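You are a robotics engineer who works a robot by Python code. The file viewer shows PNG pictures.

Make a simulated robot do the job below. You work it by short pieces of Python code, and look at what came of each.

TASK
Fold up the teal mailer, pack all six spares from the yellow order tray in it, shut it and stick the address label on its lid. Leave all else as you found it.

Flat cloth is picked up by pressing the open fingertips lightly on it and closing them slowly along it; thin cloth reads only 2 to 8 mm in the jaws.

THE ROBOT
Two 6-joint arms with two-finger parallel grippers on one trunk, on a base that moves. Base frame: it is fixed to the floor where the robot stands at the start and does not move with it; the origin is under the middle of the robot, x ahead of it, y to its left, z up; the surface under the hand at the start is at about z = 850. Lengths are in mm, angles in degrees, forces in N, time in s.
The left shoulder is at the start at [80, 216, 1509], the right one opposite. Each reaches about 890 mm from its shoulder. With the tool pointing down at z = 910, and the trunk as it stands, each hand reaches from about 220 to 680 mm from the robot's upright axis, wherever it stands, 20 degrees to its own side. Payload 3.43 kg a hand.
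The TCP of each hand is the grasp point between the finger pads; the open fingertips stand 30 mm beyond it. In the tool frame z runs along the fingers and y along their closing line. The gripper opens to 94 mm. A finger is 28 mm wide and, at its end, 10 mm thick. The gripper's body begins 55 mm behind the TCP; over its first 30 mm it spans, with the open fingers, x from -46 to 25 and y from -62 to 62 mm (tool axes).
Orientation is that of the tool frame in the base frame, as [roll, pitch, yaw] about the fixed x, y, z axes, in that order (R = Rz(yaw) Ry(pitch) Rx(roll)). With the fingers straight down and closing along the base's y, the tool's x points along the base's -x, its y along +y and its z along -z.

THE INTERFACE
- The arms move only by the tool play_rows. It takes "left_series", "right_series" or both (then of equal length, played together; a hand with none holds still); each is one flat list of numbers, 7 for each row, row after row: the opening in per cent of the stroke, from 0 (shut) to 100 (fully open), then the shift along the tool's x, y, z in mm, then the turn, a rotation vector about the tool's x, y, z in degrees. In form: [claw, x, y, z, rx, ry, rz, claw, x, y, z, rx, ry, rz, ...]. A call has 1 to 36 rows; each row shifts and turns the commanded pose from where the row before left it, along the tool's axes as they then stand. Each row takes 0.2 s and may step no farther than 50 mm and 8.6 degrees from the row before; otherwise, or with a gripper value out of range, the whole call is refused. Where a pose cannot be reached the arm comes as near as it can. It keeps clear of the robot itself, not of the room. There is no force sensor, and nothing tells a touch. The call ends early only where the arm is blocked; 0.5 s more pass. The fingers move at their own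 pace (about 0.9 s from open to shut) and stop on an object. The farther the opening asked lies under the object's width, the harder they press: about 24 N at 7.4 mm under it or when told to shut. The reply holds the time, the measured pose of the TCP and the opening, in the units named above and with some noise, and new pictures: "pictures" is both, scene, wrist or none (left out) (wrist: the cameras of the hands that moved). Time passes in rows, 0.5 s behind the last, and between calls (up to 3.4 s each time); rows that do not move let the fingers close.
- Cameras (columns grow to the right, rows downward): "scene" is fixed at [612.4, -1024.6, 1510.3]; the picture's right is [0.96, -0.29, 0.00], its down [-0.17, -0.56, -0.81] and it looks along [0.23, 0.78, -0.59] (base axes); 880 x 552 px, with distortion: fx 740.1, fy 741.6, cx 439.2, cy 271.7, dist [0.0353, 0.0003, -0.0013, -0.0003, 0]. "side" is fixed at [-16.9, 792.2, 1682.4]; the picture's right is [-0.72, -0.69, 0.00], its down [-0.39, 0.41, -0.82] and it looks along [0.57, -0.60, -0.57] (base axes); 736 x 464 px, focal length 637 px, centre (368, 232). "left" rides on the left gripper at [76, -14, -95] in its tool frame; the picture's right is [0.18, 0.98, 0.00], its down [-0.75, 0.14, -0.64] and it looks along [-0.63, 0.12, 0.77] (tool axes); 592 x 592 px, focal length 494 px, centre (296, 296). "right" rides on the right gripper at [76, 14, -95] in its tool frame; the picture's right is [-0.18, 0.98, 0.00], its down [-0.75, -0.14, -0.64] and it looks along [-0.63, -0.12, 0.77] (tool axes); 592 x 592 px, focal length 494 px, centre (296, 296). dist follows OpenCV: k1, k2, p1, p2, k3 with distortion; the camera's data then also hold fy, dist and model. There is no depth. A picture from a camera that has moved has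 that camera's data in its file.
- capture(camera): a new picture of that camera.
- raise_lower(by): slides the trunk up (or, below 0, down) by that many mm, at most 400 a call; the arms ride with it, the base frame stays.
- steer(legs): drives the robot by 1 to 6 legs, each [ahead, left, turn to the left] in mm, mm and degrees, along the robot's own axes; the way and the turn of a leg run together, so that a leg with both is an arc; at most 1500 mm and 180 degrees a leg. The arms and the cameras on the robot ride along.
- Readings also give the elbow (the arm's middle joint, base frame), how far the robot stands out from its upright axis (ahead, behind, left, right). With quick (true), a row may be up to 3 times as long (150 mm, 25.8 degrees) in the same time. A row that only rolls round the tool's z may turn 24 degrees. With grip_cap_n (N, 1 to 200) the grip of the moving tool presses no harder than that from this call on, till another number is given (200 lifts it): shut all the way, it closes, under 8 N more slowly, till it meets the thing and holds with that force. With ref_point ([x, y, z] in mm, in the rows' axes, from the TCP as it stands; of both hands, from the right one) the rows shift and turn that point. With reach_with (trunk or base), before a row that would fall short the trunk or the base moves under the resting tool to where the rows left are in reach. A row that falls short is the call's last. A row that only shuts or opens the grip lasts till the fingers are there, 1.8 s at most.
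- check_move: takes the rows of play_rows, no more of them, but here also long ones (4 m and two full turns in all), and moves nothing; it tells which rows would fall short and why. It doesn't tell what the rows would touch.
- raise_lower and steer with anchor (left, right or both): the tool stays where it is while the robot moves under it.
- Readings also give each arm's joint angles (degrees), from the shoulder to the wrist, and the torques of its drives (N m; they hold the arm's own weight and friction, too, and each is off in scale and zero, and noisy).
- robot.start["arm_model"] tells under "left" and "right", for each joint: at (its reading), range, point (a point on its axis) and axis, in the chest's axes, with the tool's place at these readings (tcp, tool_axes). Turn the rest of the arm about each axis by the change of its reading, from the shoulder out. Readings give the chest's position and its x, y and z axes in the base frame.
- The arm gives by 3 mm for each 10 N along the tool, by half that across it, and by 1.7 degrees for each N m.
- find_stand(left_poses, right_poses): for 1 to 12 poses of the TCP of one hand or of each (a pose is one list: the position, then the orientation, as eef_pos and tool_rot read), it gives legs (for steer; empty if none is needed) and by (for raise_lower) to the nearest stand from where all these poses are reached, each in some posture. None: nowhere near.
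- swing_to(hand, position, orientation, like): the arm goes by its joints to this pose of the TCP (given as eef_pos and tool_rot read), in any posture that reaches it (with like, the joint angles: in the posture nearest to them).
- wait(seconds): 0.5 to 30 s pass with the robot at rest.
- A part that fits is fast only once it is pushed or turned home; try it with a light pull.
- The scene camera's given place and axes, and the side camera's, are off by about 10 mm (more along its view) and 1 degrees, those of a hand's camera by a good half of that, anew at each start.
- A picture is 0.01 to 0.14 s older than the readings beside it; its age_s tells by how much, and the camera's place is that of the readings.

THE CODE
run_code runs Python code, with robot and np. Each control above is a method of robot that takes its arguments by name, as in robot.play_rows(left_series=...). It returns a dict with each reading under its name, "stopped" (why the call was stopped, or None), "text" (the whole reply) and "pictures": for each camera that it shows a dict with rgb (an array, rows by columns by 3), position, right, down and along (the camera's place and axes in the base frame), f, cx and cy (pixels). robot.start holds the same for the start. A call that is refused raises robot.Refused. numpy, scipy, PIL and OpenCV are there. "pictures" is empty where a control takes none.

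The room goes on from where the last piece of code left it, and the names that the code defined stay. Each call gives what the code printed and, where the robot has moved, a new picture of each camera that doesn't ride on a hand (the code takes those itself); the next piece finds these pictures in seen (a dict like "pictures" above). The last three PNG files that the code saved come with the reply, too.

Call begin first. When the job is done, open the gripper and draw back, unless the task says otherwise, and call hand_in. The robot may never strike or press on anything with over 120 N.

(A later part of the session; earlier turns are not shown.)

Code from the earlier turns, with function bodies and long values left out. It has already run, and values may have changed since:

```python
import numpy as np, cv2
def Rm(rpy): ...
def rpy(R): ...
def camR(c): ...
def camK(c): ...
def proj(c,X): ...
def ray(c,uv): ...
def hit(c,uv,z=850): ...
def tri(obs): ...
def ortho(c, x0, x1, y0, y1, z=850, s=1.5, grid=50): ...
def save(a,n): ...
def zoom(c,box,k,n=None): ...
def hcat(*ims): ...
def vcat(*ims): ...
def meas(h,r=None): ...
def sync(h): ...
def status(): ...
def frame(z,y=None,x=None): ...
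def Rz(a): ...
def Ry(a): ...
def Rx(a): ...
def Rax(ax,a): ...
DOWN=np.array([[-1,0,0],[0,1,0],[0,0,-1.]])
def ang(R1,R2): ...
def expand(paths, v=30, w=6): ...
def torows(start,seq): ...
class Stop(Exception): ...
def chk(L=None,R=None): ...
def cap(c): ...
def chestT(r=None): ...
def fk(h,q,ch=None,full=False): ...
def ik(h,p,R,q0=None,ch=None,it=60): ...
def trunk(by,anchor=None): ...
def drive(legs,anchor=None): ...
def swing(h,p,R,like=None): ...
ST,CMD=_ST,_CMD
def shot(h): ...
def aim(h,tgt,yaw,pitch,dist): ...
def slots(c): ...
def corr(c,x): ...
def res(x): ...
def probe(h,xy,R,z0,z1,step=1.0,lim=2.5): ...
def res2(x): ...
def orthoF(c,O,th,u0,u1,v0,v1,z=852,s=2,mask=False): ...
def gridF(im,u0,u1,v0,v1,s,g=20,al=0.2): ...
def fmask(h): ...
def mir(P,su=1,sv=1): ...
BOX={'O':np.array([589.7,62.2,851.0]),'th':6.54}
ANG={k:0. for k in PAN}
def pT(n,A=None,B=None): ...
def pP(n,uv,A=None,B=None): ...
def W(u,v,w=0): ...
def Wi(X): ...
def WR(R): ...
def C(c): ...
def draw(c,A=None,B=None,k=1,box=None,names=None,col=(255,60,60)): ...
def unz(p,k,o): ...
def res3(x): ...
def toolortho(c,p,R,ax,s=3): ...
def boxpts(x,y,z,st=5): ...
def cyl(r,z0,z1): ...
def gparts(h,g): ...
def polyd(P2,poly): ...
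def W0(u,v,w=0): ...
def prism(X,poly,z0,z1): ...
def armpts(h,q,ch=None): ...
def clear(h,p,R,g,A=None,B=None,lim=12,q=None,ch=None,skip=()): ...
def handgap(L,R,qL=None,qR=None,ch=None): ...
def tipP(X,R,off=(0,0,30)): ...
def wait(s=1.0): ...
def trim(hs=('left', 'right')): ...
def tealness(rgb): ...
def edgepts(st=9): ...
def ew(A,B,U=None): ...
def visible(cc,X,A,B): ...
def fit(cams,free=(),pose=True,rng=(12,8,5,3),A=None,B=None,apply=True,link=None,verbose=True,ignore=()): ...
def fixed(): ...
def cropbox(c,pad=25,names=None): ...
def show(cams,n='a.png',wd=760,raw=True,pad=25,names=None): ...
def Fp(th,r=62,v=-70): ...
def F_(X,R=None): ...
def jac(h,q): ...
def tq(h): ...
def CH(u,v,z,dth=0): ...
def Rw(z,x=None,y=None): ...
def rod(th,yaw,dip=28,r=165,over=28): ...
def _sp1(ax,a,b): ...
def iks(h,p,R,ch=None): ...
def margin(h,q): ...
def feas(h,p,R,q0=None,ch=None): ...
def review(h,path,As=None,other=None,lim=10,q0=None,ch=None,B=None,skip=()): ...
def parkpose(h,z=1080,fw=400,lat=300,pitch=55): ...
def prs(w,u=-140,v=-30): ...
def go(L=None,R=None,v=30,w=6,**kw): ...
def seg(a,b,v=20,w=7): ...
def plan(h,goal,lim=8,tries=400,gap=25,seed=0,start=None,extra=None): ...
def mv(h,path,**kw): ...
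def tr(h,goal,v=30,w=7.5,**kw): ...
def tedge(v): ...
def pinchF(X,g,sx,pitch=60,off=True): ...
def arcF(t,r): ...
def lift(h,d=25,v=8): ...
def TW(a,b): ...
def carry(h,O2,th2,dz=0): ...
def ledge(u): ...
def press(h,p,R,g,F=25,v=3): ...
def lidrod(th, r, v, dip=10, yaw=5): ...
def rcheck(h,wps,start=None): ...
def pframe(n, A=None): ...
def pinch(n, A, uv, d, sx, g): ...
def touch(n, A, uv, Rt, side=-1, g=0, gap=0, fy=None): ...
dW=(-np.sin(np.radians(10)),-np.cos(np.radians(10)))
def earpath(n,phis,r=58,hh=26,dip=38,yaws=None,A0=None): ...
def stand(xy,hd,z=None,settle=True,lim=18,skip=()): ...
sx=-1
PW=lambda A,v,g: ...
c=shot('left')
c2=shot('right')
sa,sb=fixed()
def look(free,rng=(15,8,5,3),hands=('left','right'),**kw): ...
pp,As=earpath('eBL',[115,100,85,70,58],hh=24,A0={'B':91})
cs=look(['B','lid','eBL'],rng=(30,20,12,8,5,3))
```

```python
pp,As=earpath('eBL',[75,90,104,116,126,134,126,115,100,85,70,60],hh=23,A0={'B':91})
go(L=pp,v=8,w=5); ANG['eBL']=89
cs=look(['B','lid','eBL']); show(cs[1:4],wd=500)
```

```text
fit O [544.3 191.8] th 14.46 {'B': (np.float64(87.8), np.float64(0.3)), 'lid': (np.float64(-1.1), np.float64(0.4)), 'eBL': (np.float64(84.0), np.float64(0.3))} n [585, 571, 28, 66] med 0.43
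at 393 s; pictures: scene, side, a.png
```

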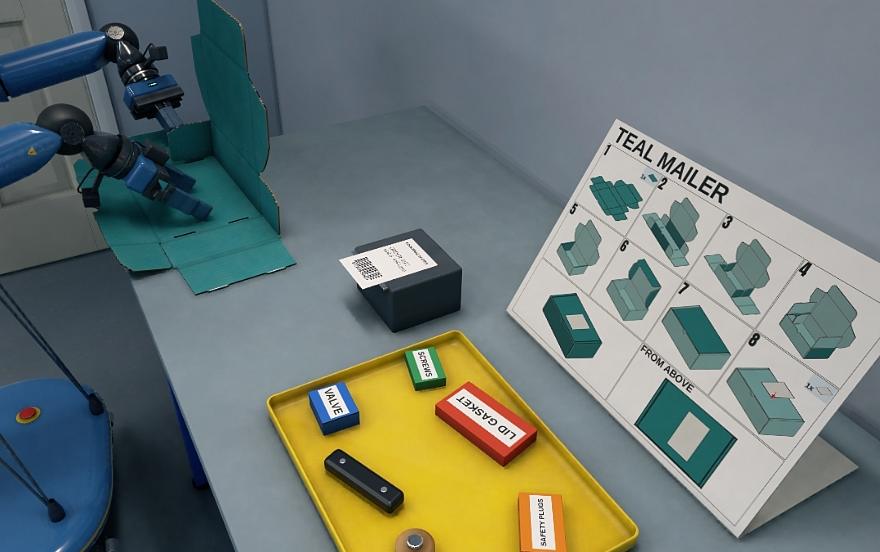

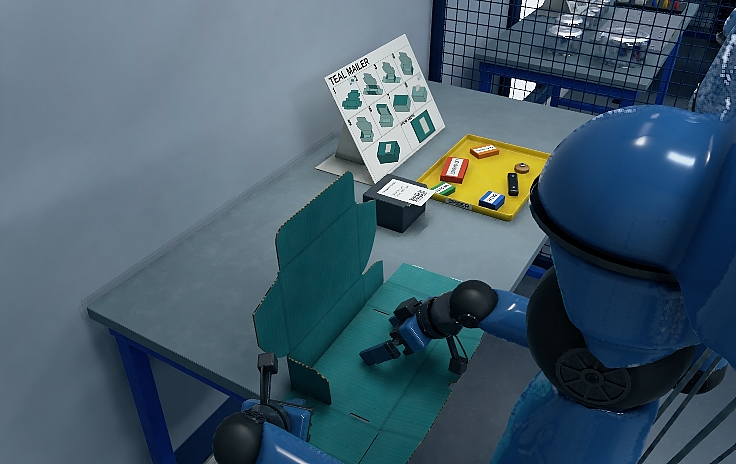

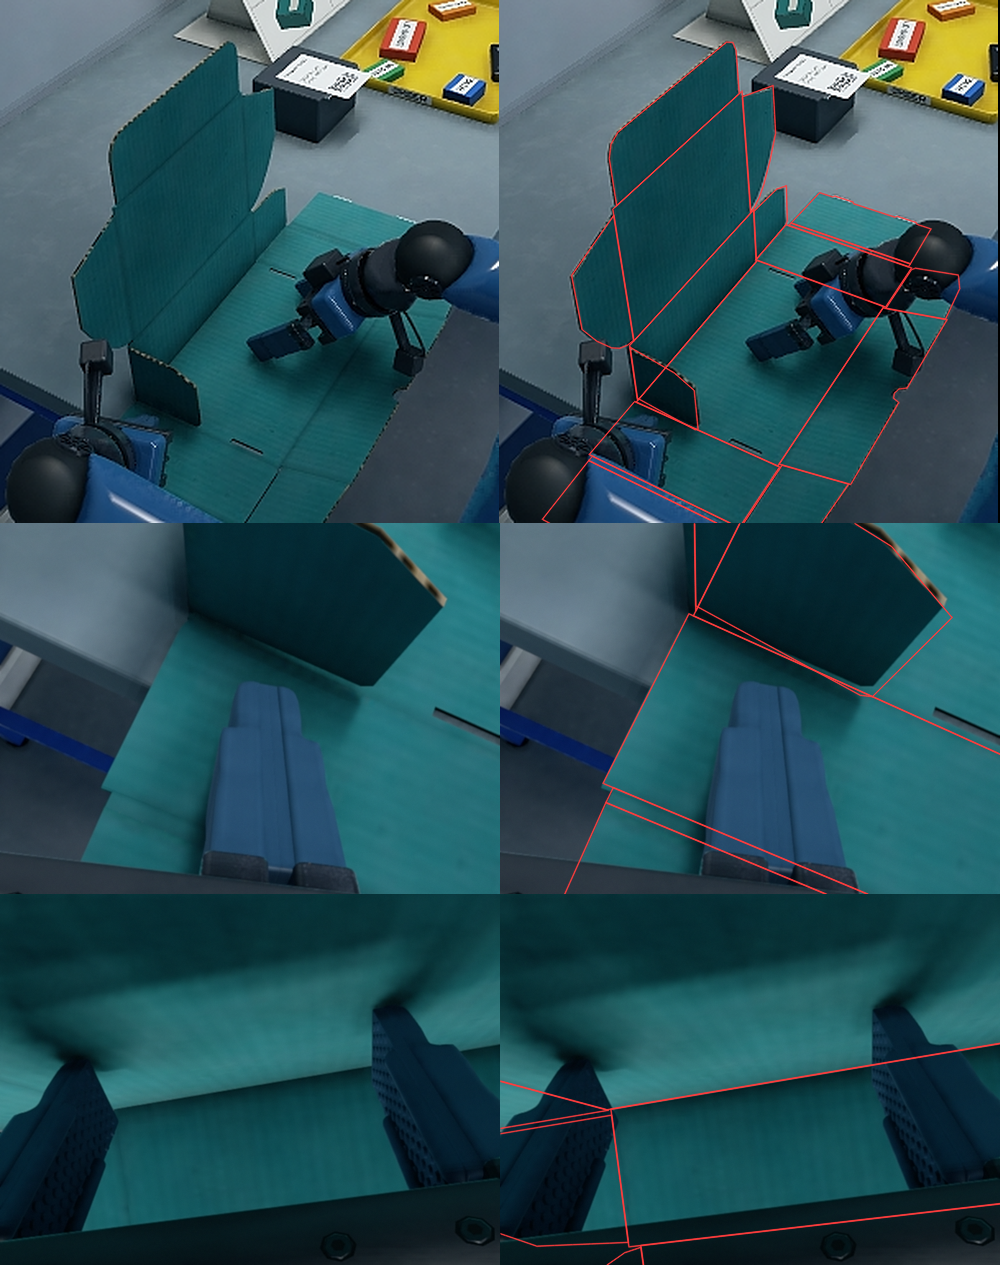

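```python
pp,As=earpath('eBL',[75,90,104,116,128,139,128,115,100,85,70,60],hh=23,A0={'B':91})
go(L=pp,v=8,w=5); ANG['eBL']=88
tr('left',(W(-45,141,125),WR(Ry(-12)@DOWN),100)); go(L=[(None,None)])
cs=look(['B','lid','eBL'],rng=(8,5,3),hands=('left',)); show(cs[2:3],wd=800)
```

```text
Traceback (most recent call last):
  File "code61", line 4, in <module>
    tr('left',(W(-45,141,125),WR(Ry(-12)@DOWN),100)); go(L=[(None,None)])
    ~~^^^^^^^^^^^^^^^^^^^^^^^^^^^^^^^^^^^^^^^^^^^^^^
Stop: no plan: reach [ -10.    7.    0.  115.   13. -114.   56.]
at 400 s; pictures: scene, side
```

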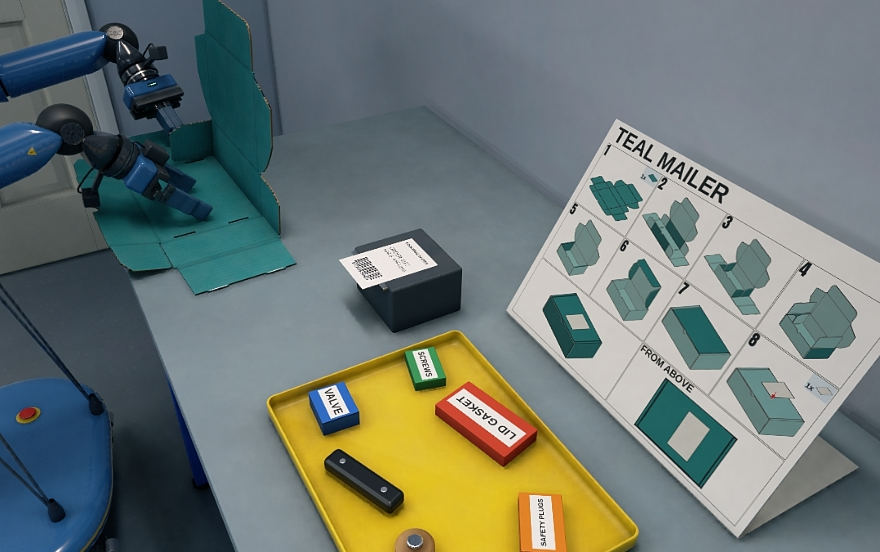

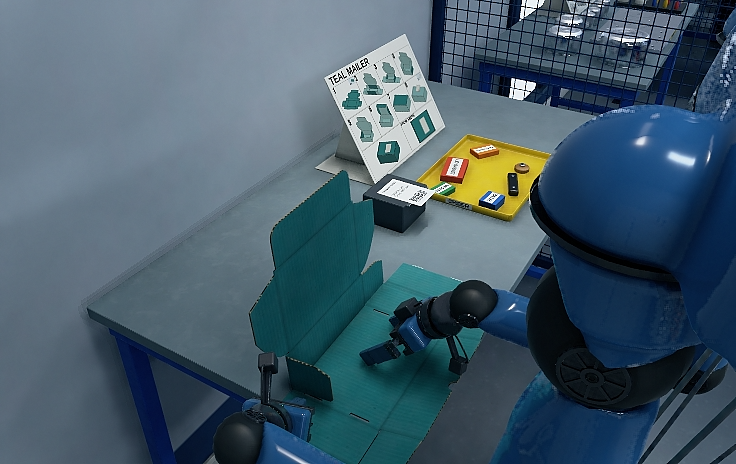

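```python
tr('left',(W(-45,141,100),WR(Ry(-24)@DOWN),100)); go(L=[(None,None)])
cs=look(['B','lid','eBL'],rng=(8,5,3),hands=('left',)); show(cs[2:3],wd=800)
```

```text
fit O [544.3 191.1] th 14.53 {'B': (np.float64(85.7), np.float64(0.3)), 'lid': (np.float64(-0.8), np.float64(0.4)), 'eBL': (np.float64(91.1), np.float64(0.2))} n [585, 579, 62] med 0.44
at 404 s; pictures: scene, side, a.png
```

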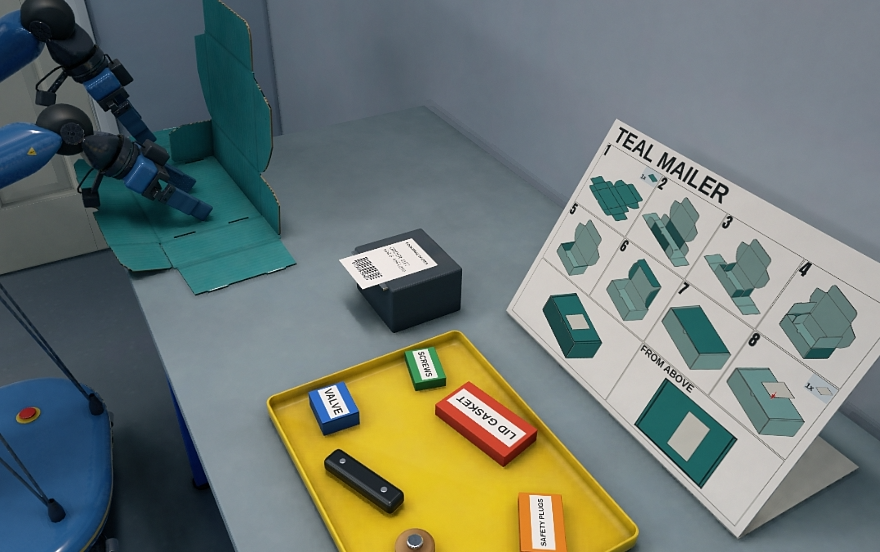

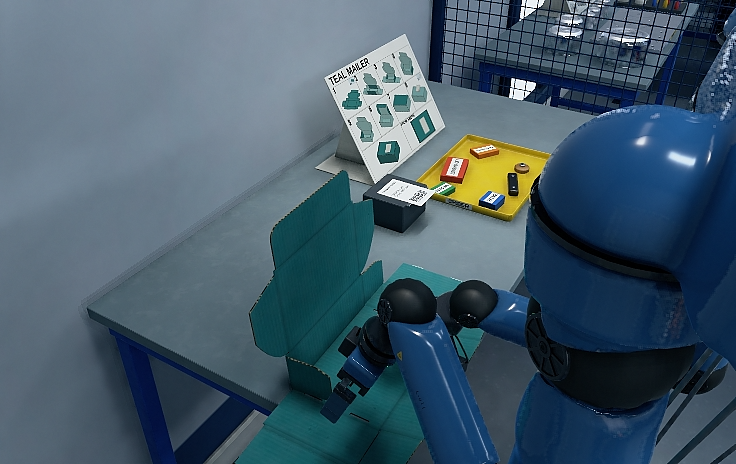

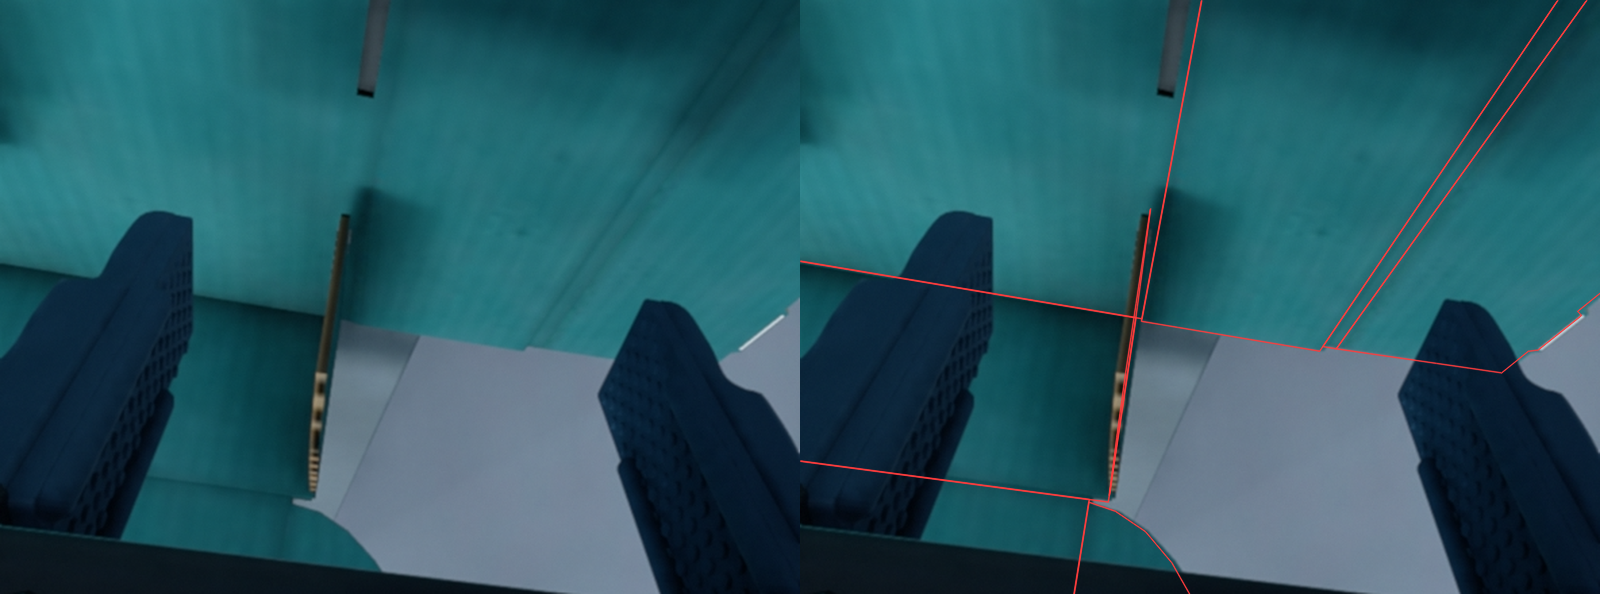

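```python
ANG['eBL']=92
lift('right',25); go(R=[(CMD['right'][0]+WR(np.array([-40,-60,70])),None,0)])
go(L=[(CMD['left'][0]+WR(np.array([-40,30,40])),WR(Ry(-35)@DOWN))])
stand(W(-505,-70),BOX['th']+5,1370)
cs=look(['B','lid'],rng=(6,4,3),hands=())
holdL=(tipP(W(-10,25,2.8),WR(Ry(-45)@DOWN),(14,0,30)),WR(Ry(-45)@DOWN),100)
pp,As=earpath('eBR',[-15,0,20,45,70,90,115,138],hh=23,A0={'B':90})
review('right',pp,As,other=holdL); review('left',[holdL],other=pp[-1])
```

```text
trim left [-1.5 -0.1  0.5] [-0.   0.1  0.1] sd [0.7 0.8 0.6]
trim right [-0.5  1.2 -1.1] [0.  0.1 0.1] sd [0.4 0.5 0.8]
stand [73.9, -5.3, 19.4] [74.3, -4.7, 1370.2]
fit O [543.5 192.2] th 14.64 {'B': (np.float64(85.5), np.float64(0.3)), 'lid': (np.float64(-0.6), np.float64(0.4))} n [583, 608] med 0.39
0 ok [ 14  26  63  52 -93  87] gap 166.1 {'f+/eBR': 5.5, 'f-/eBR': 0.0}
1 ok [ 15  23  68  52 -95  88] gap 162.5 {'f-/eBR': 0.0}
2 ok [ 16  17  76  52 -94  91] gap 154.8 {'f-/eBR': 1.5}
3 ok [ 15  11  85  52 -92  96] gap 139.9 {'f+/eBR': 9.9, 'f-/eBR': 1.5}
4 ok [ 13   5  93  51 -88 102] gap 118.2 {'f+/eBR': 7.6, 'f-/eBR': 1.5}
5 ok [  9   1  98  49 -82 108] gap 97.0 {'f+/eBR': 5.3, 'f-/eBR': 1.5}
6 ok [  4  -2 101  46 -73 116] gap 69.1 {'f+/eBR': 2.2, 'f-/eBR': 1.5}
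7 ok [ -1  -3 102  41 -66 125] gap 52.3 {'f+/eBR': 1.5, 'f-/eBR': 3.8}
0 ok [-29  -8 109 -20 -60  28] gap 52.3 {'f+/base': 1.3, 'f+/table': 2.8, 'f-/base': 1.3, 'f-/table': 2.8}
at 415 s; pictures: scene, side
```

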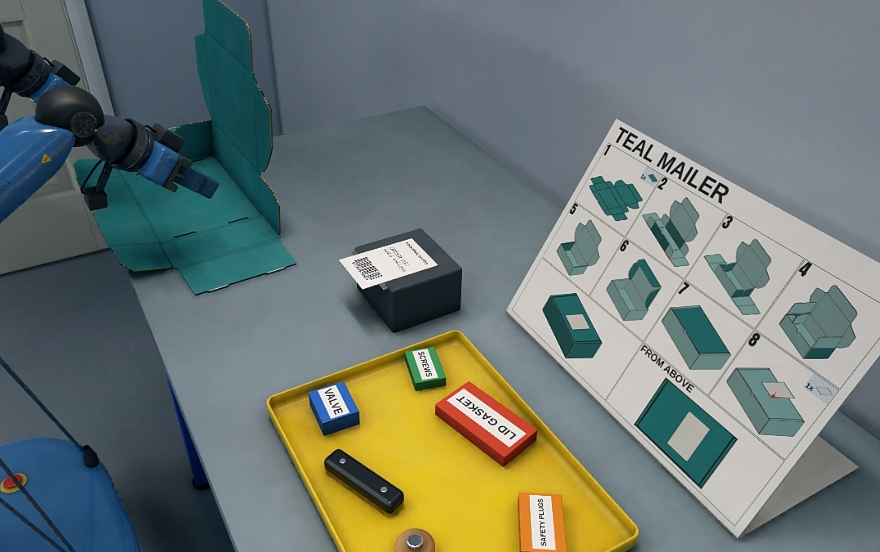

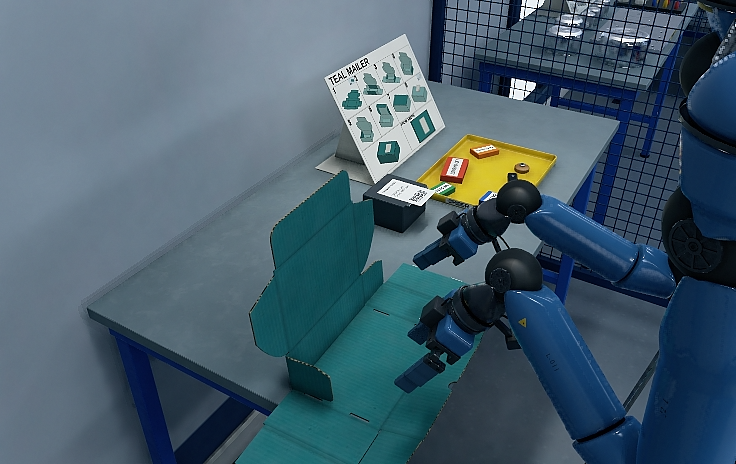

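```python
press('left',*holdL,F=34)
pp,As=earpath('eBR',[-17,0,15,30,45,60,75,90],hh=23,A0={'B':89})
tr('right',pp[0]); go(R=pp[1:],v=6,w=4,quiet=False)
ANG.update(eBR=89,B=91)
cs=look(['B','lid','eBR'])
pp,As=earpath('eBR',[92,104,116,126,135],hh=23,A0={'B':90})
go(R=pp,v=6,w=4); ANG['eBR']=135
cs=look(['B','lid','eBR'])
pp,As=earpath('eBR',[126,115,100,85,70,60],hh=23,A0={'B':90})
go(R=pp,v=8,w=5); ANG['eBR']=88
cs=look(['B','lid','eBR']); show([cs[0],cs[3]],wd=600)
```

```text
hold left [ 1.2 -0.2  6.6]
left p [519.9 211.9 882.9] rpy [ 179.9   45.7 -165.4] w 93.7 err [0.9 0.2 6.6] [ 0.2 -0.7  0. ] q [-29.  -8.   0. 108. -20. -59.  28.]
right p [599.3  39.  893.8] rpy [179.7 -52.2  82.6] w 0.2 err [-0.5 -2.4 -0.2] [ 0.2 -0.2  0.2] q [ 10.   1.   0.  98.  50. -82. 107.]
t 428.5 chest [72.3, -4.5, 1370.3] base [73.9, -5.3, 19.4]
fit O [544.9 192.1] th 14.81 {'B': (np.float64(92.9), np.float64(0.3)), 'lid': (np.float64(-0.6), np.float64(0.4)), 'eBR': (np.float64(88.7), np.float64(0.5))} n [456, 614, 81, 35] med 0.48
fit O [544.7 192.2] th 14.78 {'B': (np.float64(90.6), np.float64(0.2)), 'lid': (np.float64(-0.2), np.float64(0.3)), 'eBR': (np.float64(132.0), np.float64(0.2))} n [462, 583, 78, 41] med 0.50
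fit O [544.9 193.5] th 14.76 {'B': (np.float64(90.2), np.float64(0.2)), 'lid': (np.float64(-1.6), np.float64(0.3)), 'eBR': (np.float64(85.7), np.float64(0.3))} n [428, 612, 70, 43] med 0.45
at 434 s; pictures: scene, side, a.png
```

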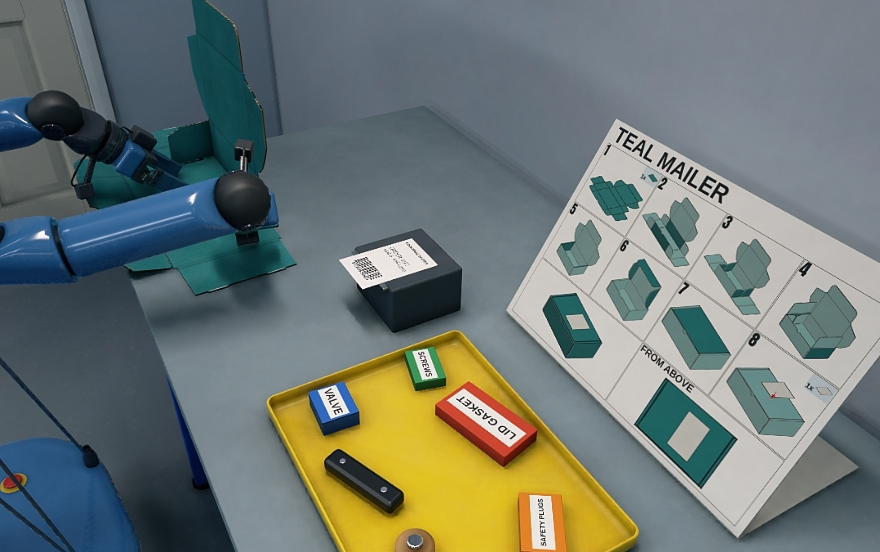

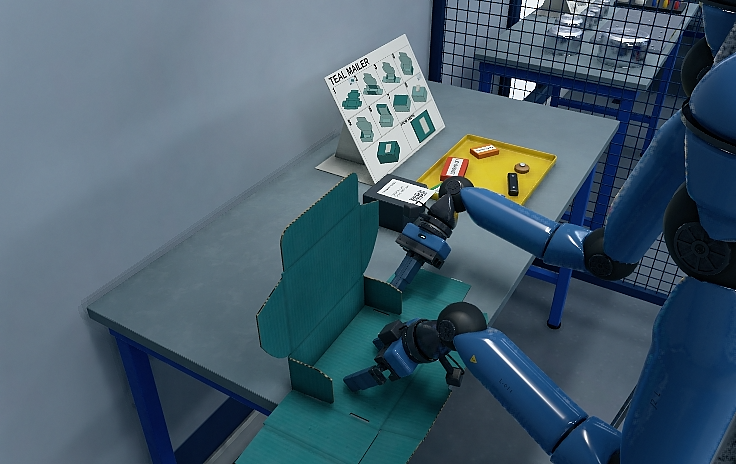

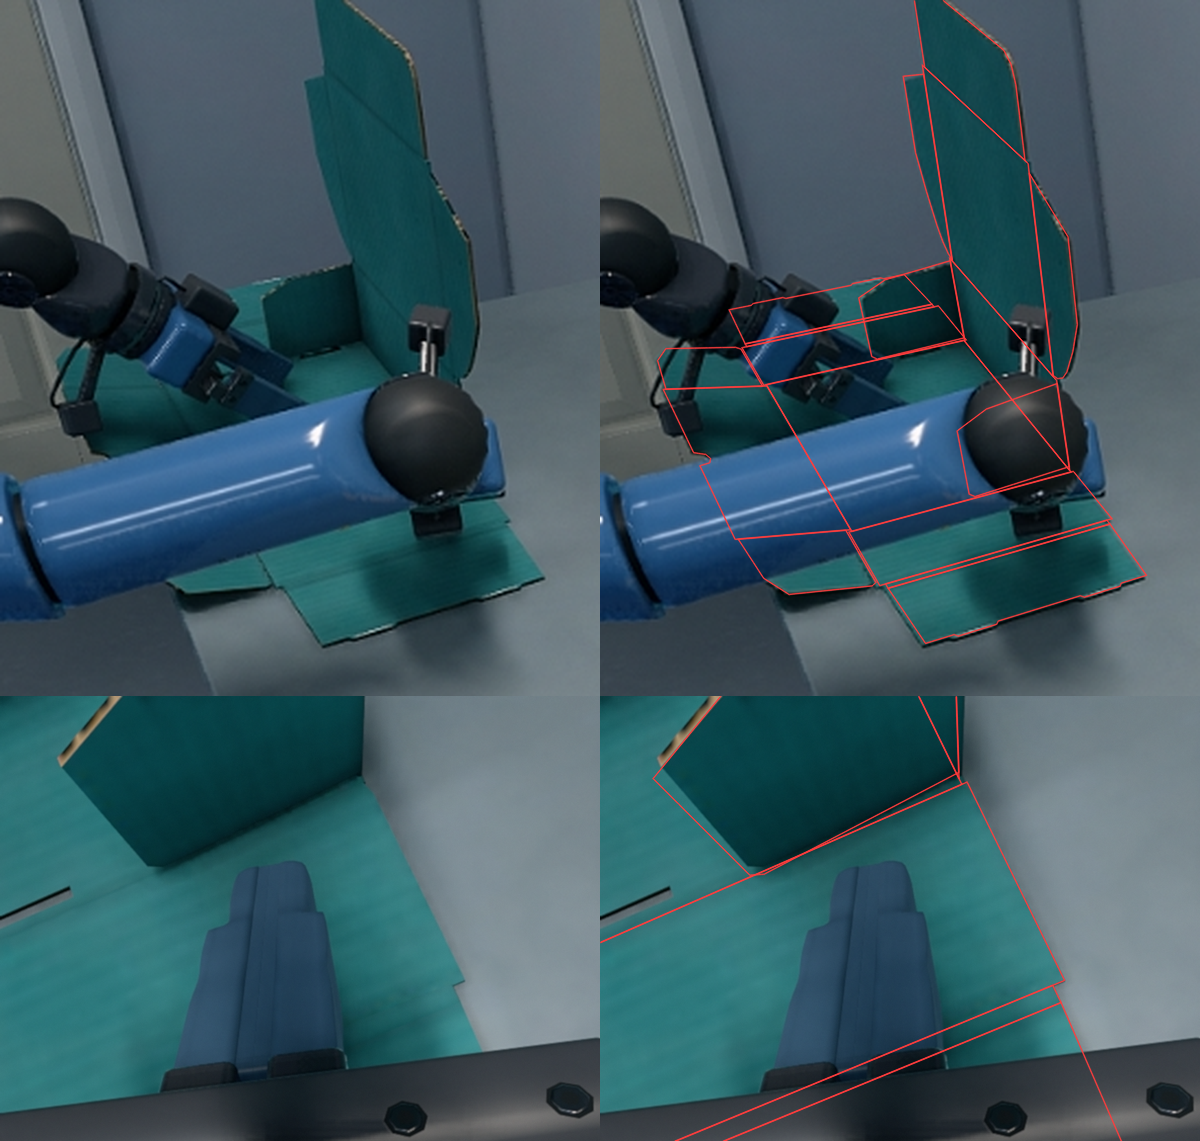

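```python
ANG['eBR']=87
tr('right',(W(-45,-141,100),WR(Ry(-24)@DOWN),100)); go(R=[(None,None)])
cs=look(['B','lid','eBR'],rng=(8,5,3),hands=('right',)); show(cs[2:3],wd=700)
lift('left',25); go(L=[(CMD['left'][0]+WR(np.array([-30,10,80])),None)],R=[(CMD['right'][0]+WR(np.array([-20,-30,20])),WR(Ry(-35)@DOWN),0)])
stand(W(-575,0),BOX['th'],1420)
cs=look(['B','lid','F'],rng=(6,4,3),hands=())
print(tedge(0),tedge(-60))
vv=-45
holdL=(W(18,25,32.5),WR(DOWN),100)
RF=WR(Ry(-64)@DOWN)
pathF=[F_(W(-190,vv,-2)),F_(W(-150,vv,4))]+[F_(Fp(t,60,vv)) for t in (20,45,60,75,90,105,120,135)]
review('right',pathF,[{}]*2+[{'F':t} for t in (20,45,60,75,90,105,120,135)],other=holdL); review('left',[holdL],[{'F':135}],other=pathF[-1],lim=25)
```

```text
fit O [544.4 192.8] th 14.79 {'B': (np.float64(89.4), np.float64(0.3)), 'lid': (np.float64(-0.7), np.float64(0.4)), 'eBR': (np.float64(88.3), np.float64(0.2))} n [541, 602, 91] med 0.46
trim left [ 0.2 -0.2 -0.4] [0. 0. 0.] sd [0.7 0.4 0.5]
trim right [-0.8 -0.4 -1. ] [0. 0. 0.] sd [0.9 0.9 0.4]
stand [-8.6, 50.5, 15.0] [-11.2, 48.1, 1421.3]
fit O [544. 193.] th 14.70 {'B': (np.float64(89.1), np.float64(0.3)), 'lid': (np.float64(-0.4), np.float64(0.5)), 'F': (np.float64(11.4), np.float64(0.5))} n [593, 619] med 0.44
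-141.63427127758595 -143.89080871917315
0 ok [-63 -22  94 -70 -59  96] gap 169.1 {}
1 ok [-53 -19  93 -69 -51  90] gap 141.6 {'f+/F': 7.7, 'f+/table': 7.8, 'f-/F': 7.7, 'f-/table': 7.5}
2 ok [-51 -19  97 -66 -50  84] gap 121.6 {'f+/F': 0.2, 'f+/table': 6.0, 'f-/F': 0.2, 'f-/table': 5.7}
3 ok [-48 -19 100 -63 -49  78] gap 96.4 {'f+/F': 0.4, 'f-/F': 0.4}
4 ok [-46 -18 102 -60 -48  74] gap 83.0 {'f+/F': 0.2, 'f-/F': 0.2}
5 ok [-43 -17 102 -58 -47  71] gap 72.0 {'f+/F': 0.1, 'f-/F': 0.1}
6 ok [-41 -15 101 -57 -45  68] gap 62.5 {'f+/F': 0.0, 'f-/F': 0.0}
7 ok [-39 -13  99 -56 -43  67] gap 53.0 {'f+/F': 0.1, 'f-/F': 0.1}
8 ok [-37 -11  96 -56 -41  66] gap 38.9 {'f+/F': 0.2, 'f-/F': 0.2}
9 ok [-36  -9  92 -56 -39  67] gap 30.1 {'f+/F': 0.0, 'f-/F': 0.0}
0 ok [-21  34  53   0 -87  20] gap 30.1 {'f+/base': 1.0, 'f+/table': 2.5, 'f-/base': 1.0, 'f-/table': 2.5, 'body/B': 24.0, 'body/lid': 20.5, 'fore/lid': 21.6, 'fore/T': 21.9}
at 450 s; pictures: scene, side, a.png
```

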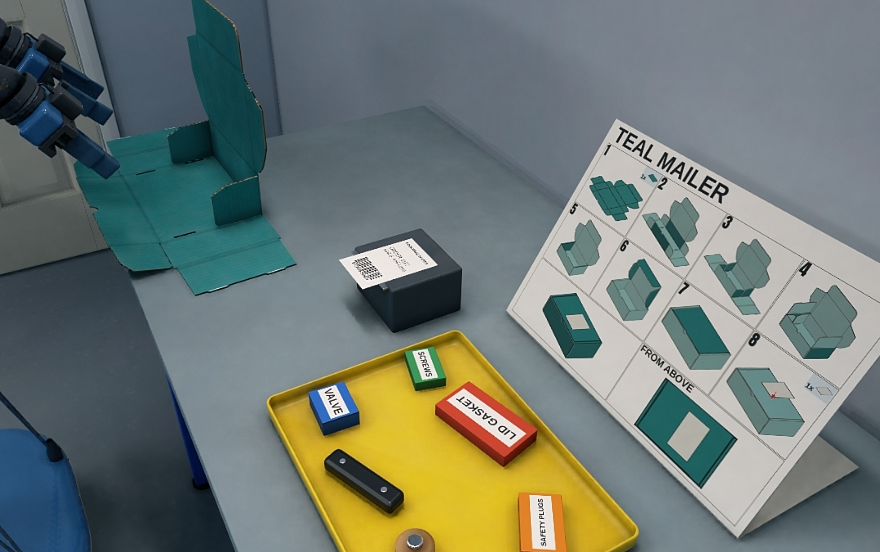

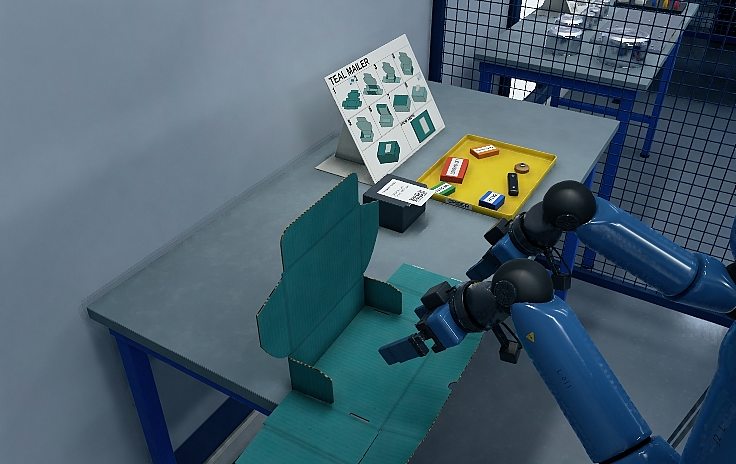

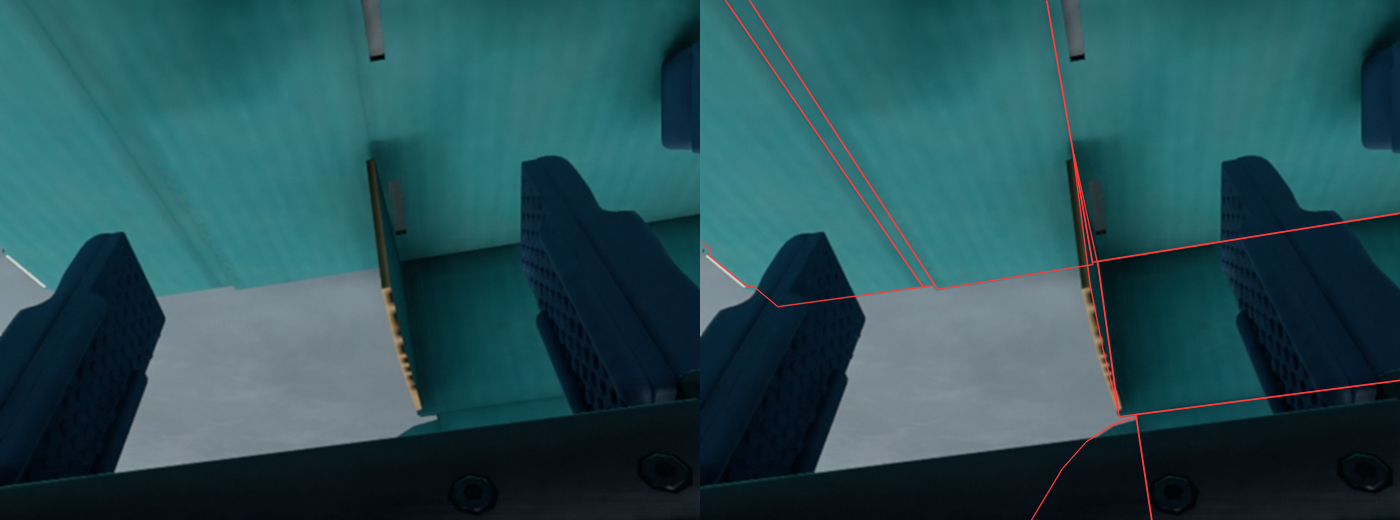

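```python
vv=-55
RF=WR(Rz(10)@Ry(-64)@DOWN)
def FP(t,r=50): return touch('F',{'F':t},(-83-r,vv),RF)
holdL=(W(15,22,32.5),WR(DOWN),100)
pathF=[F_(W(-190,vv,-1)),F_(W(-152,vv,4)),F_(W(-147,vv,14))]+[F_(Fp(t,59,vv)) for t in (25,35,45,60,75,90,105,120,135)]
review('right',pathF,[{}]*3+[{'F':t} for t in (25,35,45,60,75,90,105,120,135)],other=holdL)
press('left',*holdL,F=36)
tr('right',pathF[0]); print(rcheck('right',pathF[1:]))
go(R=pathF[1:9]+[F_(Fp(100,59,vv))],v=6,quiet=False)
ANG['F']=98
cs=look(['B','lid','F','eFL','eFR'],hands=()); show(cs,wd=600)
```

```text
0 ok [-54 -28  97 -73 -41  91] gap 168.8 {}
1 ok [-44 -24  97 -69 -32  82] gap 143.5 {'f+/F': 8.4, 'f+/table': 9.2, 'f-/F': 7.8, 'f-/table': 7.4}
2 ok [-42 -24  99 -66 -32  78] gap 132.6 {'f+/F': 0.0, 'f+/table': 9.0, 'f-/F': 0.1, 'f-/table': 7.2}
3 ok [-40 -24 101 -61 -31  72] gap 117.7 {'f+/F': 0.0, 'f+/table': 4.8, 'f-/F': 0.0, 'f-/table': 2.8}
4 ok [-39 -24 102 -58 -31  68] gap 107.8 {'f+/F': 0.4, 'f+/table': 9.7, 'f-/F': 0.1, 'f-/table': 9.7}
5 ok [-38 -23 103 -55 -31  64] gap 98.3 {'f+/F': 0.4, 'f-/F': 0.0}
6 ok [-36 -22 105 -51 -31  58] gap 85.7 {'f+/F': 0.2, 'f-/F': 0.1}
7 ok [-34 -21 105 -46 -30  53] gap 75.9 {'f+/F': 0.1, 'f-/F': 0.1}
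8 ok [-32 -19 104 -43 -29  49] gap 68.0 {'f+/F': 0.0, 'f-/F': 0.0}
9 ok [-30 -17 102 -40 -28  46] gap 59.9 {'f+/F': 0.1, 'f-/F': 0.0}
10 ok [-28 -15  99 -39 -27  44] gap 47.9 {'f+/F': 0.0, 'f-/F': 0.1}
11 ok [-27 -13  95 -39 -25  44] gap 40.9 {'f+/F': 0.0, 'f-/F': 0.3}
hold left [-0.6 -0.3 11.4]
None
left p [555.1 218.2 883. ] rpy [ 179.9    0.3 -164.8] w 93.1 err [ 2.2  0.1 11.3] [ 0.2 -0.3  0.5] q [-21.  34.   0.  53.  -0. -87.  21.]
right p [457.2 106.  910.2] rpy [-179.7   63.8 -154.8] w 0.0 err [-0.3 -1.5  0.5] [-0.2  0.1  0.2] q [-30. -18.   0. 103. -40. -29.  45.]
t 462.9 chest [-13.9, 48.3, 1420.7] base [-8.6, 50.5, 15.0]
fit O [543.9 191.8] th 14.85 {'B': (np.float64(86.1), np.float64(0.4)), 'lid': (np.float64(3.1), np.float64(0.5)), 'F': (np.float64(100.6), np.float64(0.3)), 'eFL': (np.float64(-2.4), np.float64(0.6)), 'eFR': (np.float64(-1.2), np.float64(0.8))} n [551, 463] med 0.46
at 463 s; pictures: scene, side, a.png
```

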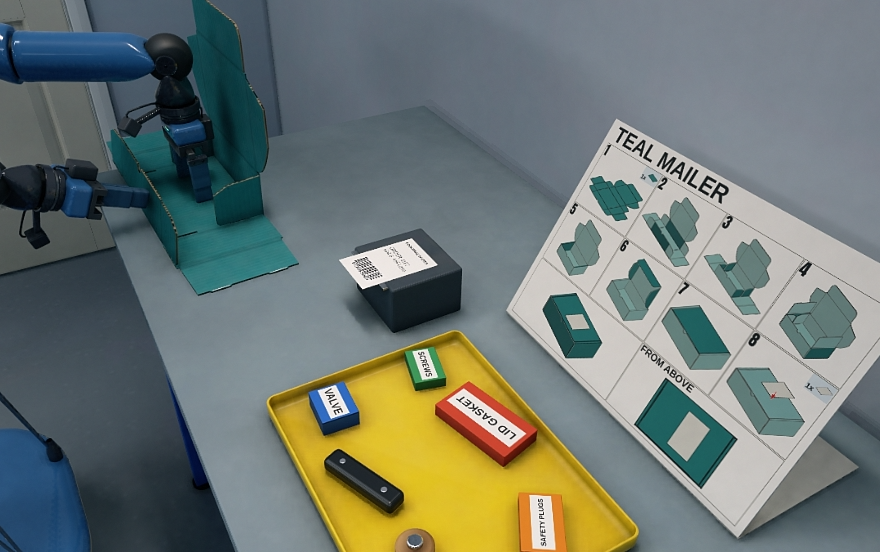

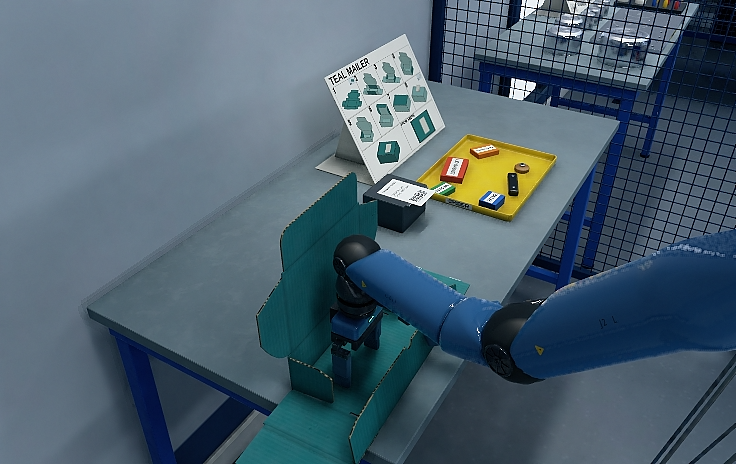

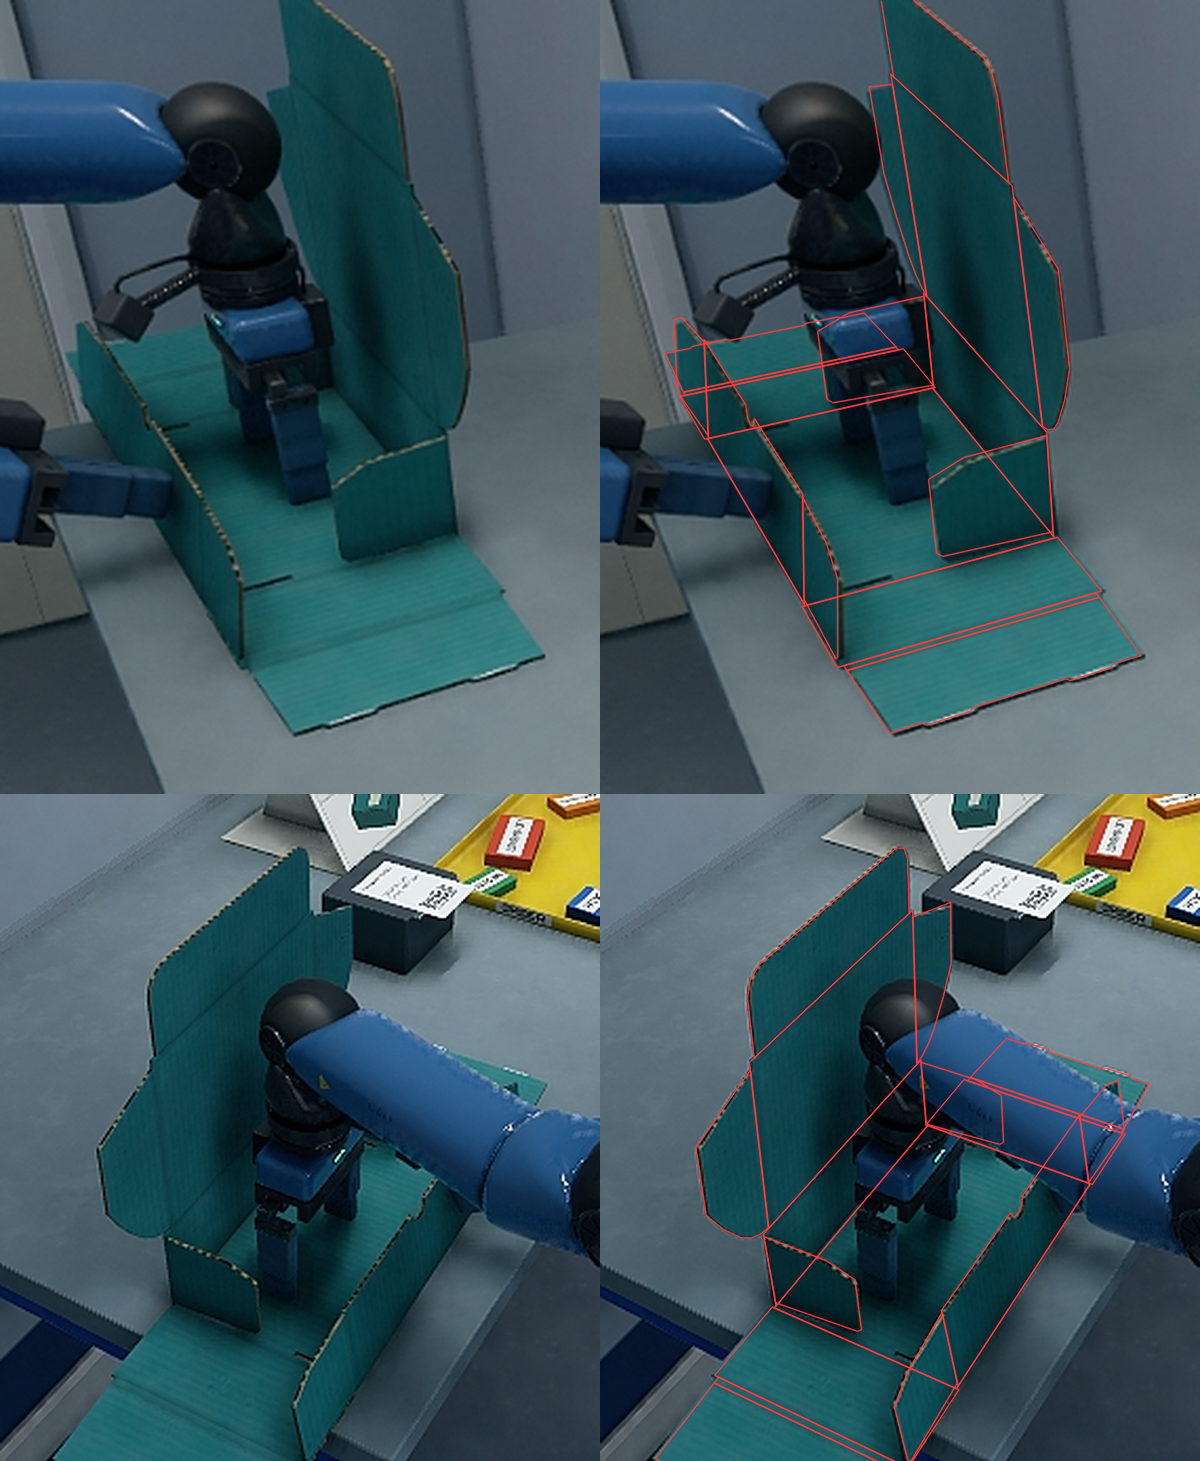

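```python
ANG.update(B=89,lid=-0.3,eFL=0,eFR=0)
go(R=[F_(Fp(t,59,vv)) for t in (110,120,131)],v=6); ANG['F']=131
cs=look(['F'],hands=())
go(R=[F_(Fp(t,59,vv)) for t in (120,105,90,75,62)],v=8); ANG['F']=86
cs=look(['F','eFL','eFR'],hands=()); show(cs[:1],wd=600)
```

```text
fit O [546.4 192.6] th 15.64 {'F': (np.float64(131.5), np.float64(0.5))} n [543, 468] med 0.47
fit O [547.3 192.4] th 15.63 {'F': (np.float64(88.4), np.float64(0.3)), 'eFL': (np.float64(-2.5), np.float64(0.5)), 'eFR': (np.float64(-0.8), np.float64(0.8))} n [586, 469] med 0.49
at 467 s; pictures: scene, side, a.png
```

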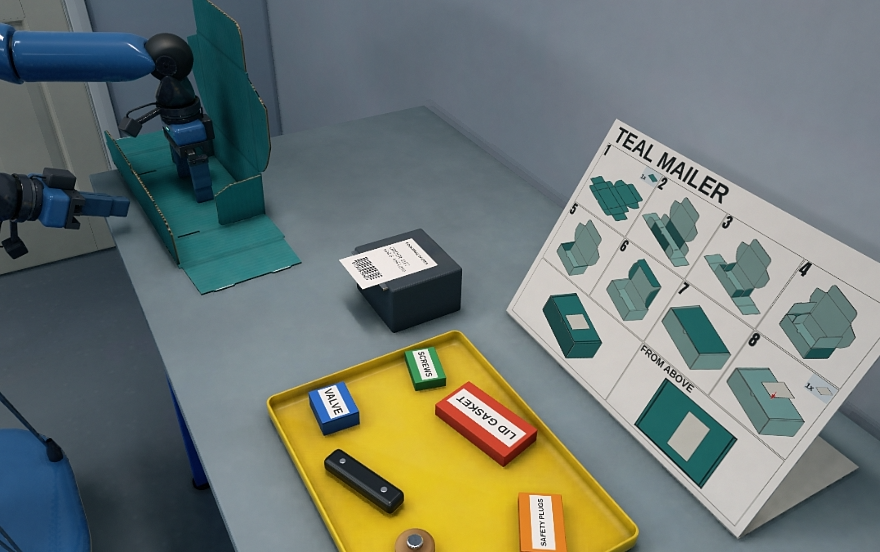

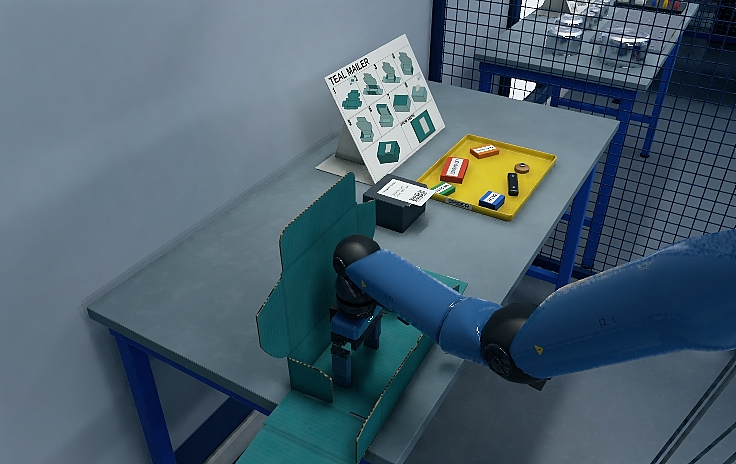

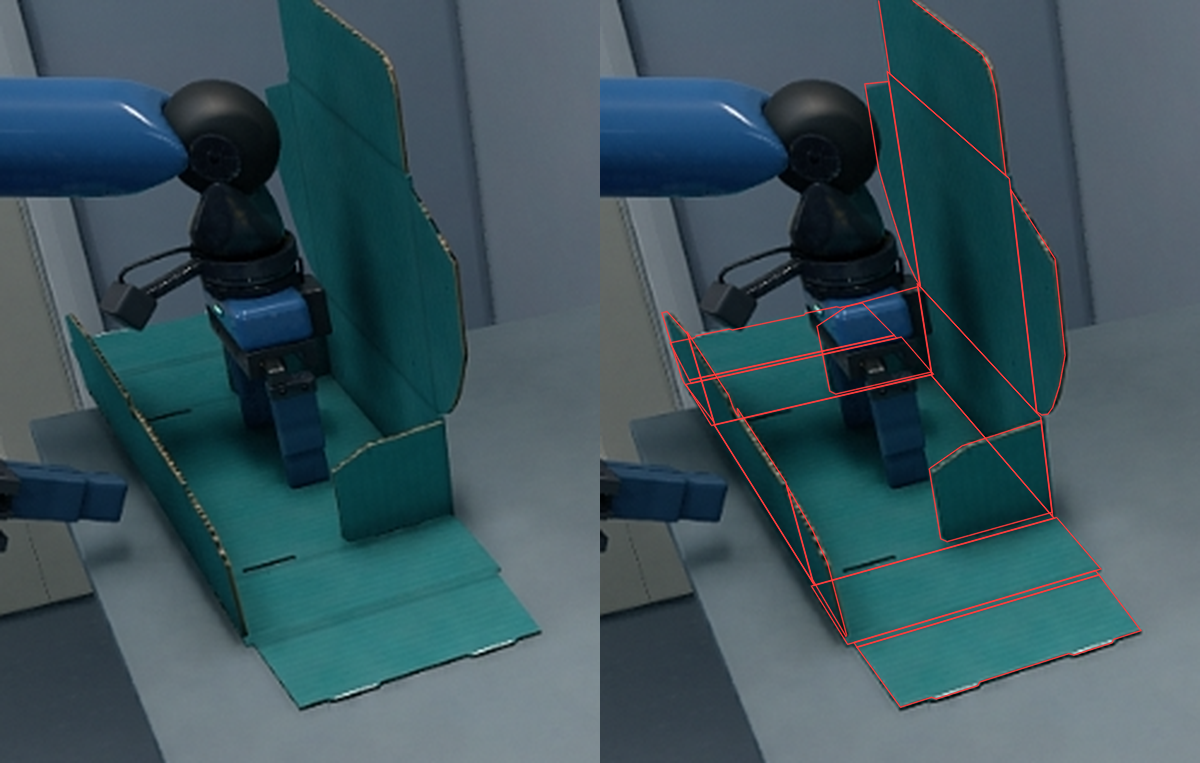

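```python
ANG.update(eFL=0,eFR=0)
def fe(n,phis,A0): return earpath(n,phis,r=52,hh=24,dip=45,yaws=[np.interp(p,[0,90,140],[14,8,2]) for p in phis],A0=A0)
pp,As=fe('eFR',[-17,0,15,30,45,60,75,90,105,120,137],{'F':89})
review('right',pp,As)
tr('right',pp[0]); print(rcheck('right',pp[1:]))
go(R=pp[1:7],v=6,w=4,quiet=False); ANG.update(eFR=74,F=91)
cs=look(['F','eFR','eBR'],hands=('right',)); show([cs[2]],wd=700)
```

```text
0 ok [ 19   3  90  45 -96  88] gap 159.3 {'f+/eFR': 0.0, 'f-/eFR': 9.8}
1 ok [ 19   5  88  45 -96  88] gap 156.6 {'f+/eFR': 1.5}
2 ok [ 19   8  84  45 -96  87] gap 152.0 {'f+/eFR': 1.5}
3 ok [ 18  10  81  45 -96  86] gap 144.8 {'f+/eFR': 1.5, 'f-/eFR': 8.9}
4 ok [ 17  13  78  45 -95  86] gap 134.8 {'f+/eFR': 1.5, 'f-/eFR': 7.1}
5 ok [ 15  15  75  45 -94  86] gap 122.2 {'f+/eFR': 1.5, 'f-/eFR': 4.9}
6 ok [ 13  16  73  45 -93  86] gap 107.2 {'f+/eFR': 1.5, 'f-/eFR': 2.5}
7 ok [ 12  17  72  45 -92  86] gap 93.5 {'f+/eFR': 2.9, 'f-/eFR': 1.5}
8 ok [ 10  18  71  45 -92  86] gap 80.9 {'f+/eFR': 5.1, 'f-/eFR': 1.5}
9 ok [  8  18  70  45 -92  86] gap 68.3 {'f+/eFR': 7.1, 'f-/eFR': 1.5}
10 ok [  7  18  71  45 -92  86] gap 56.7 {'f+/eFR': 9.1, 'f-/eFR': 1.5}
None
left p [555.2 217.3 882.4] rpy [-179.9    0.4 -164.9] w 93.6 err [ 2.3 -0.8 10.7] [ 0.  -0.4  0.4] q [-21.  34.   0.  53.  -0. -87.  22.]
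right p [556.4  15.4 897.2] rpy [179.5 -45.1  97. ] w 0.0 err [ 1.2 -1.2 -0.3] [ 0.1 -0.3  0. ] q [ 13.  16.   0.  74.  45. -93.  86.]
t 476.2 chest [-13.6, 47.5, 1420.4] base [-8.6, 50.5, 15.0]
fit O [547.8 193.3] th 16.02 {'F': (np.float64(91.0), np.float64(0.2)), 'eFR': (np.float64(72.3), np.float64(0.2)), 'eBR': (np.float64(85.6), np.float64(0.3))} n [477, 462, 87] med 0.50
at 476 s; pictures: scene, side, a.png
```

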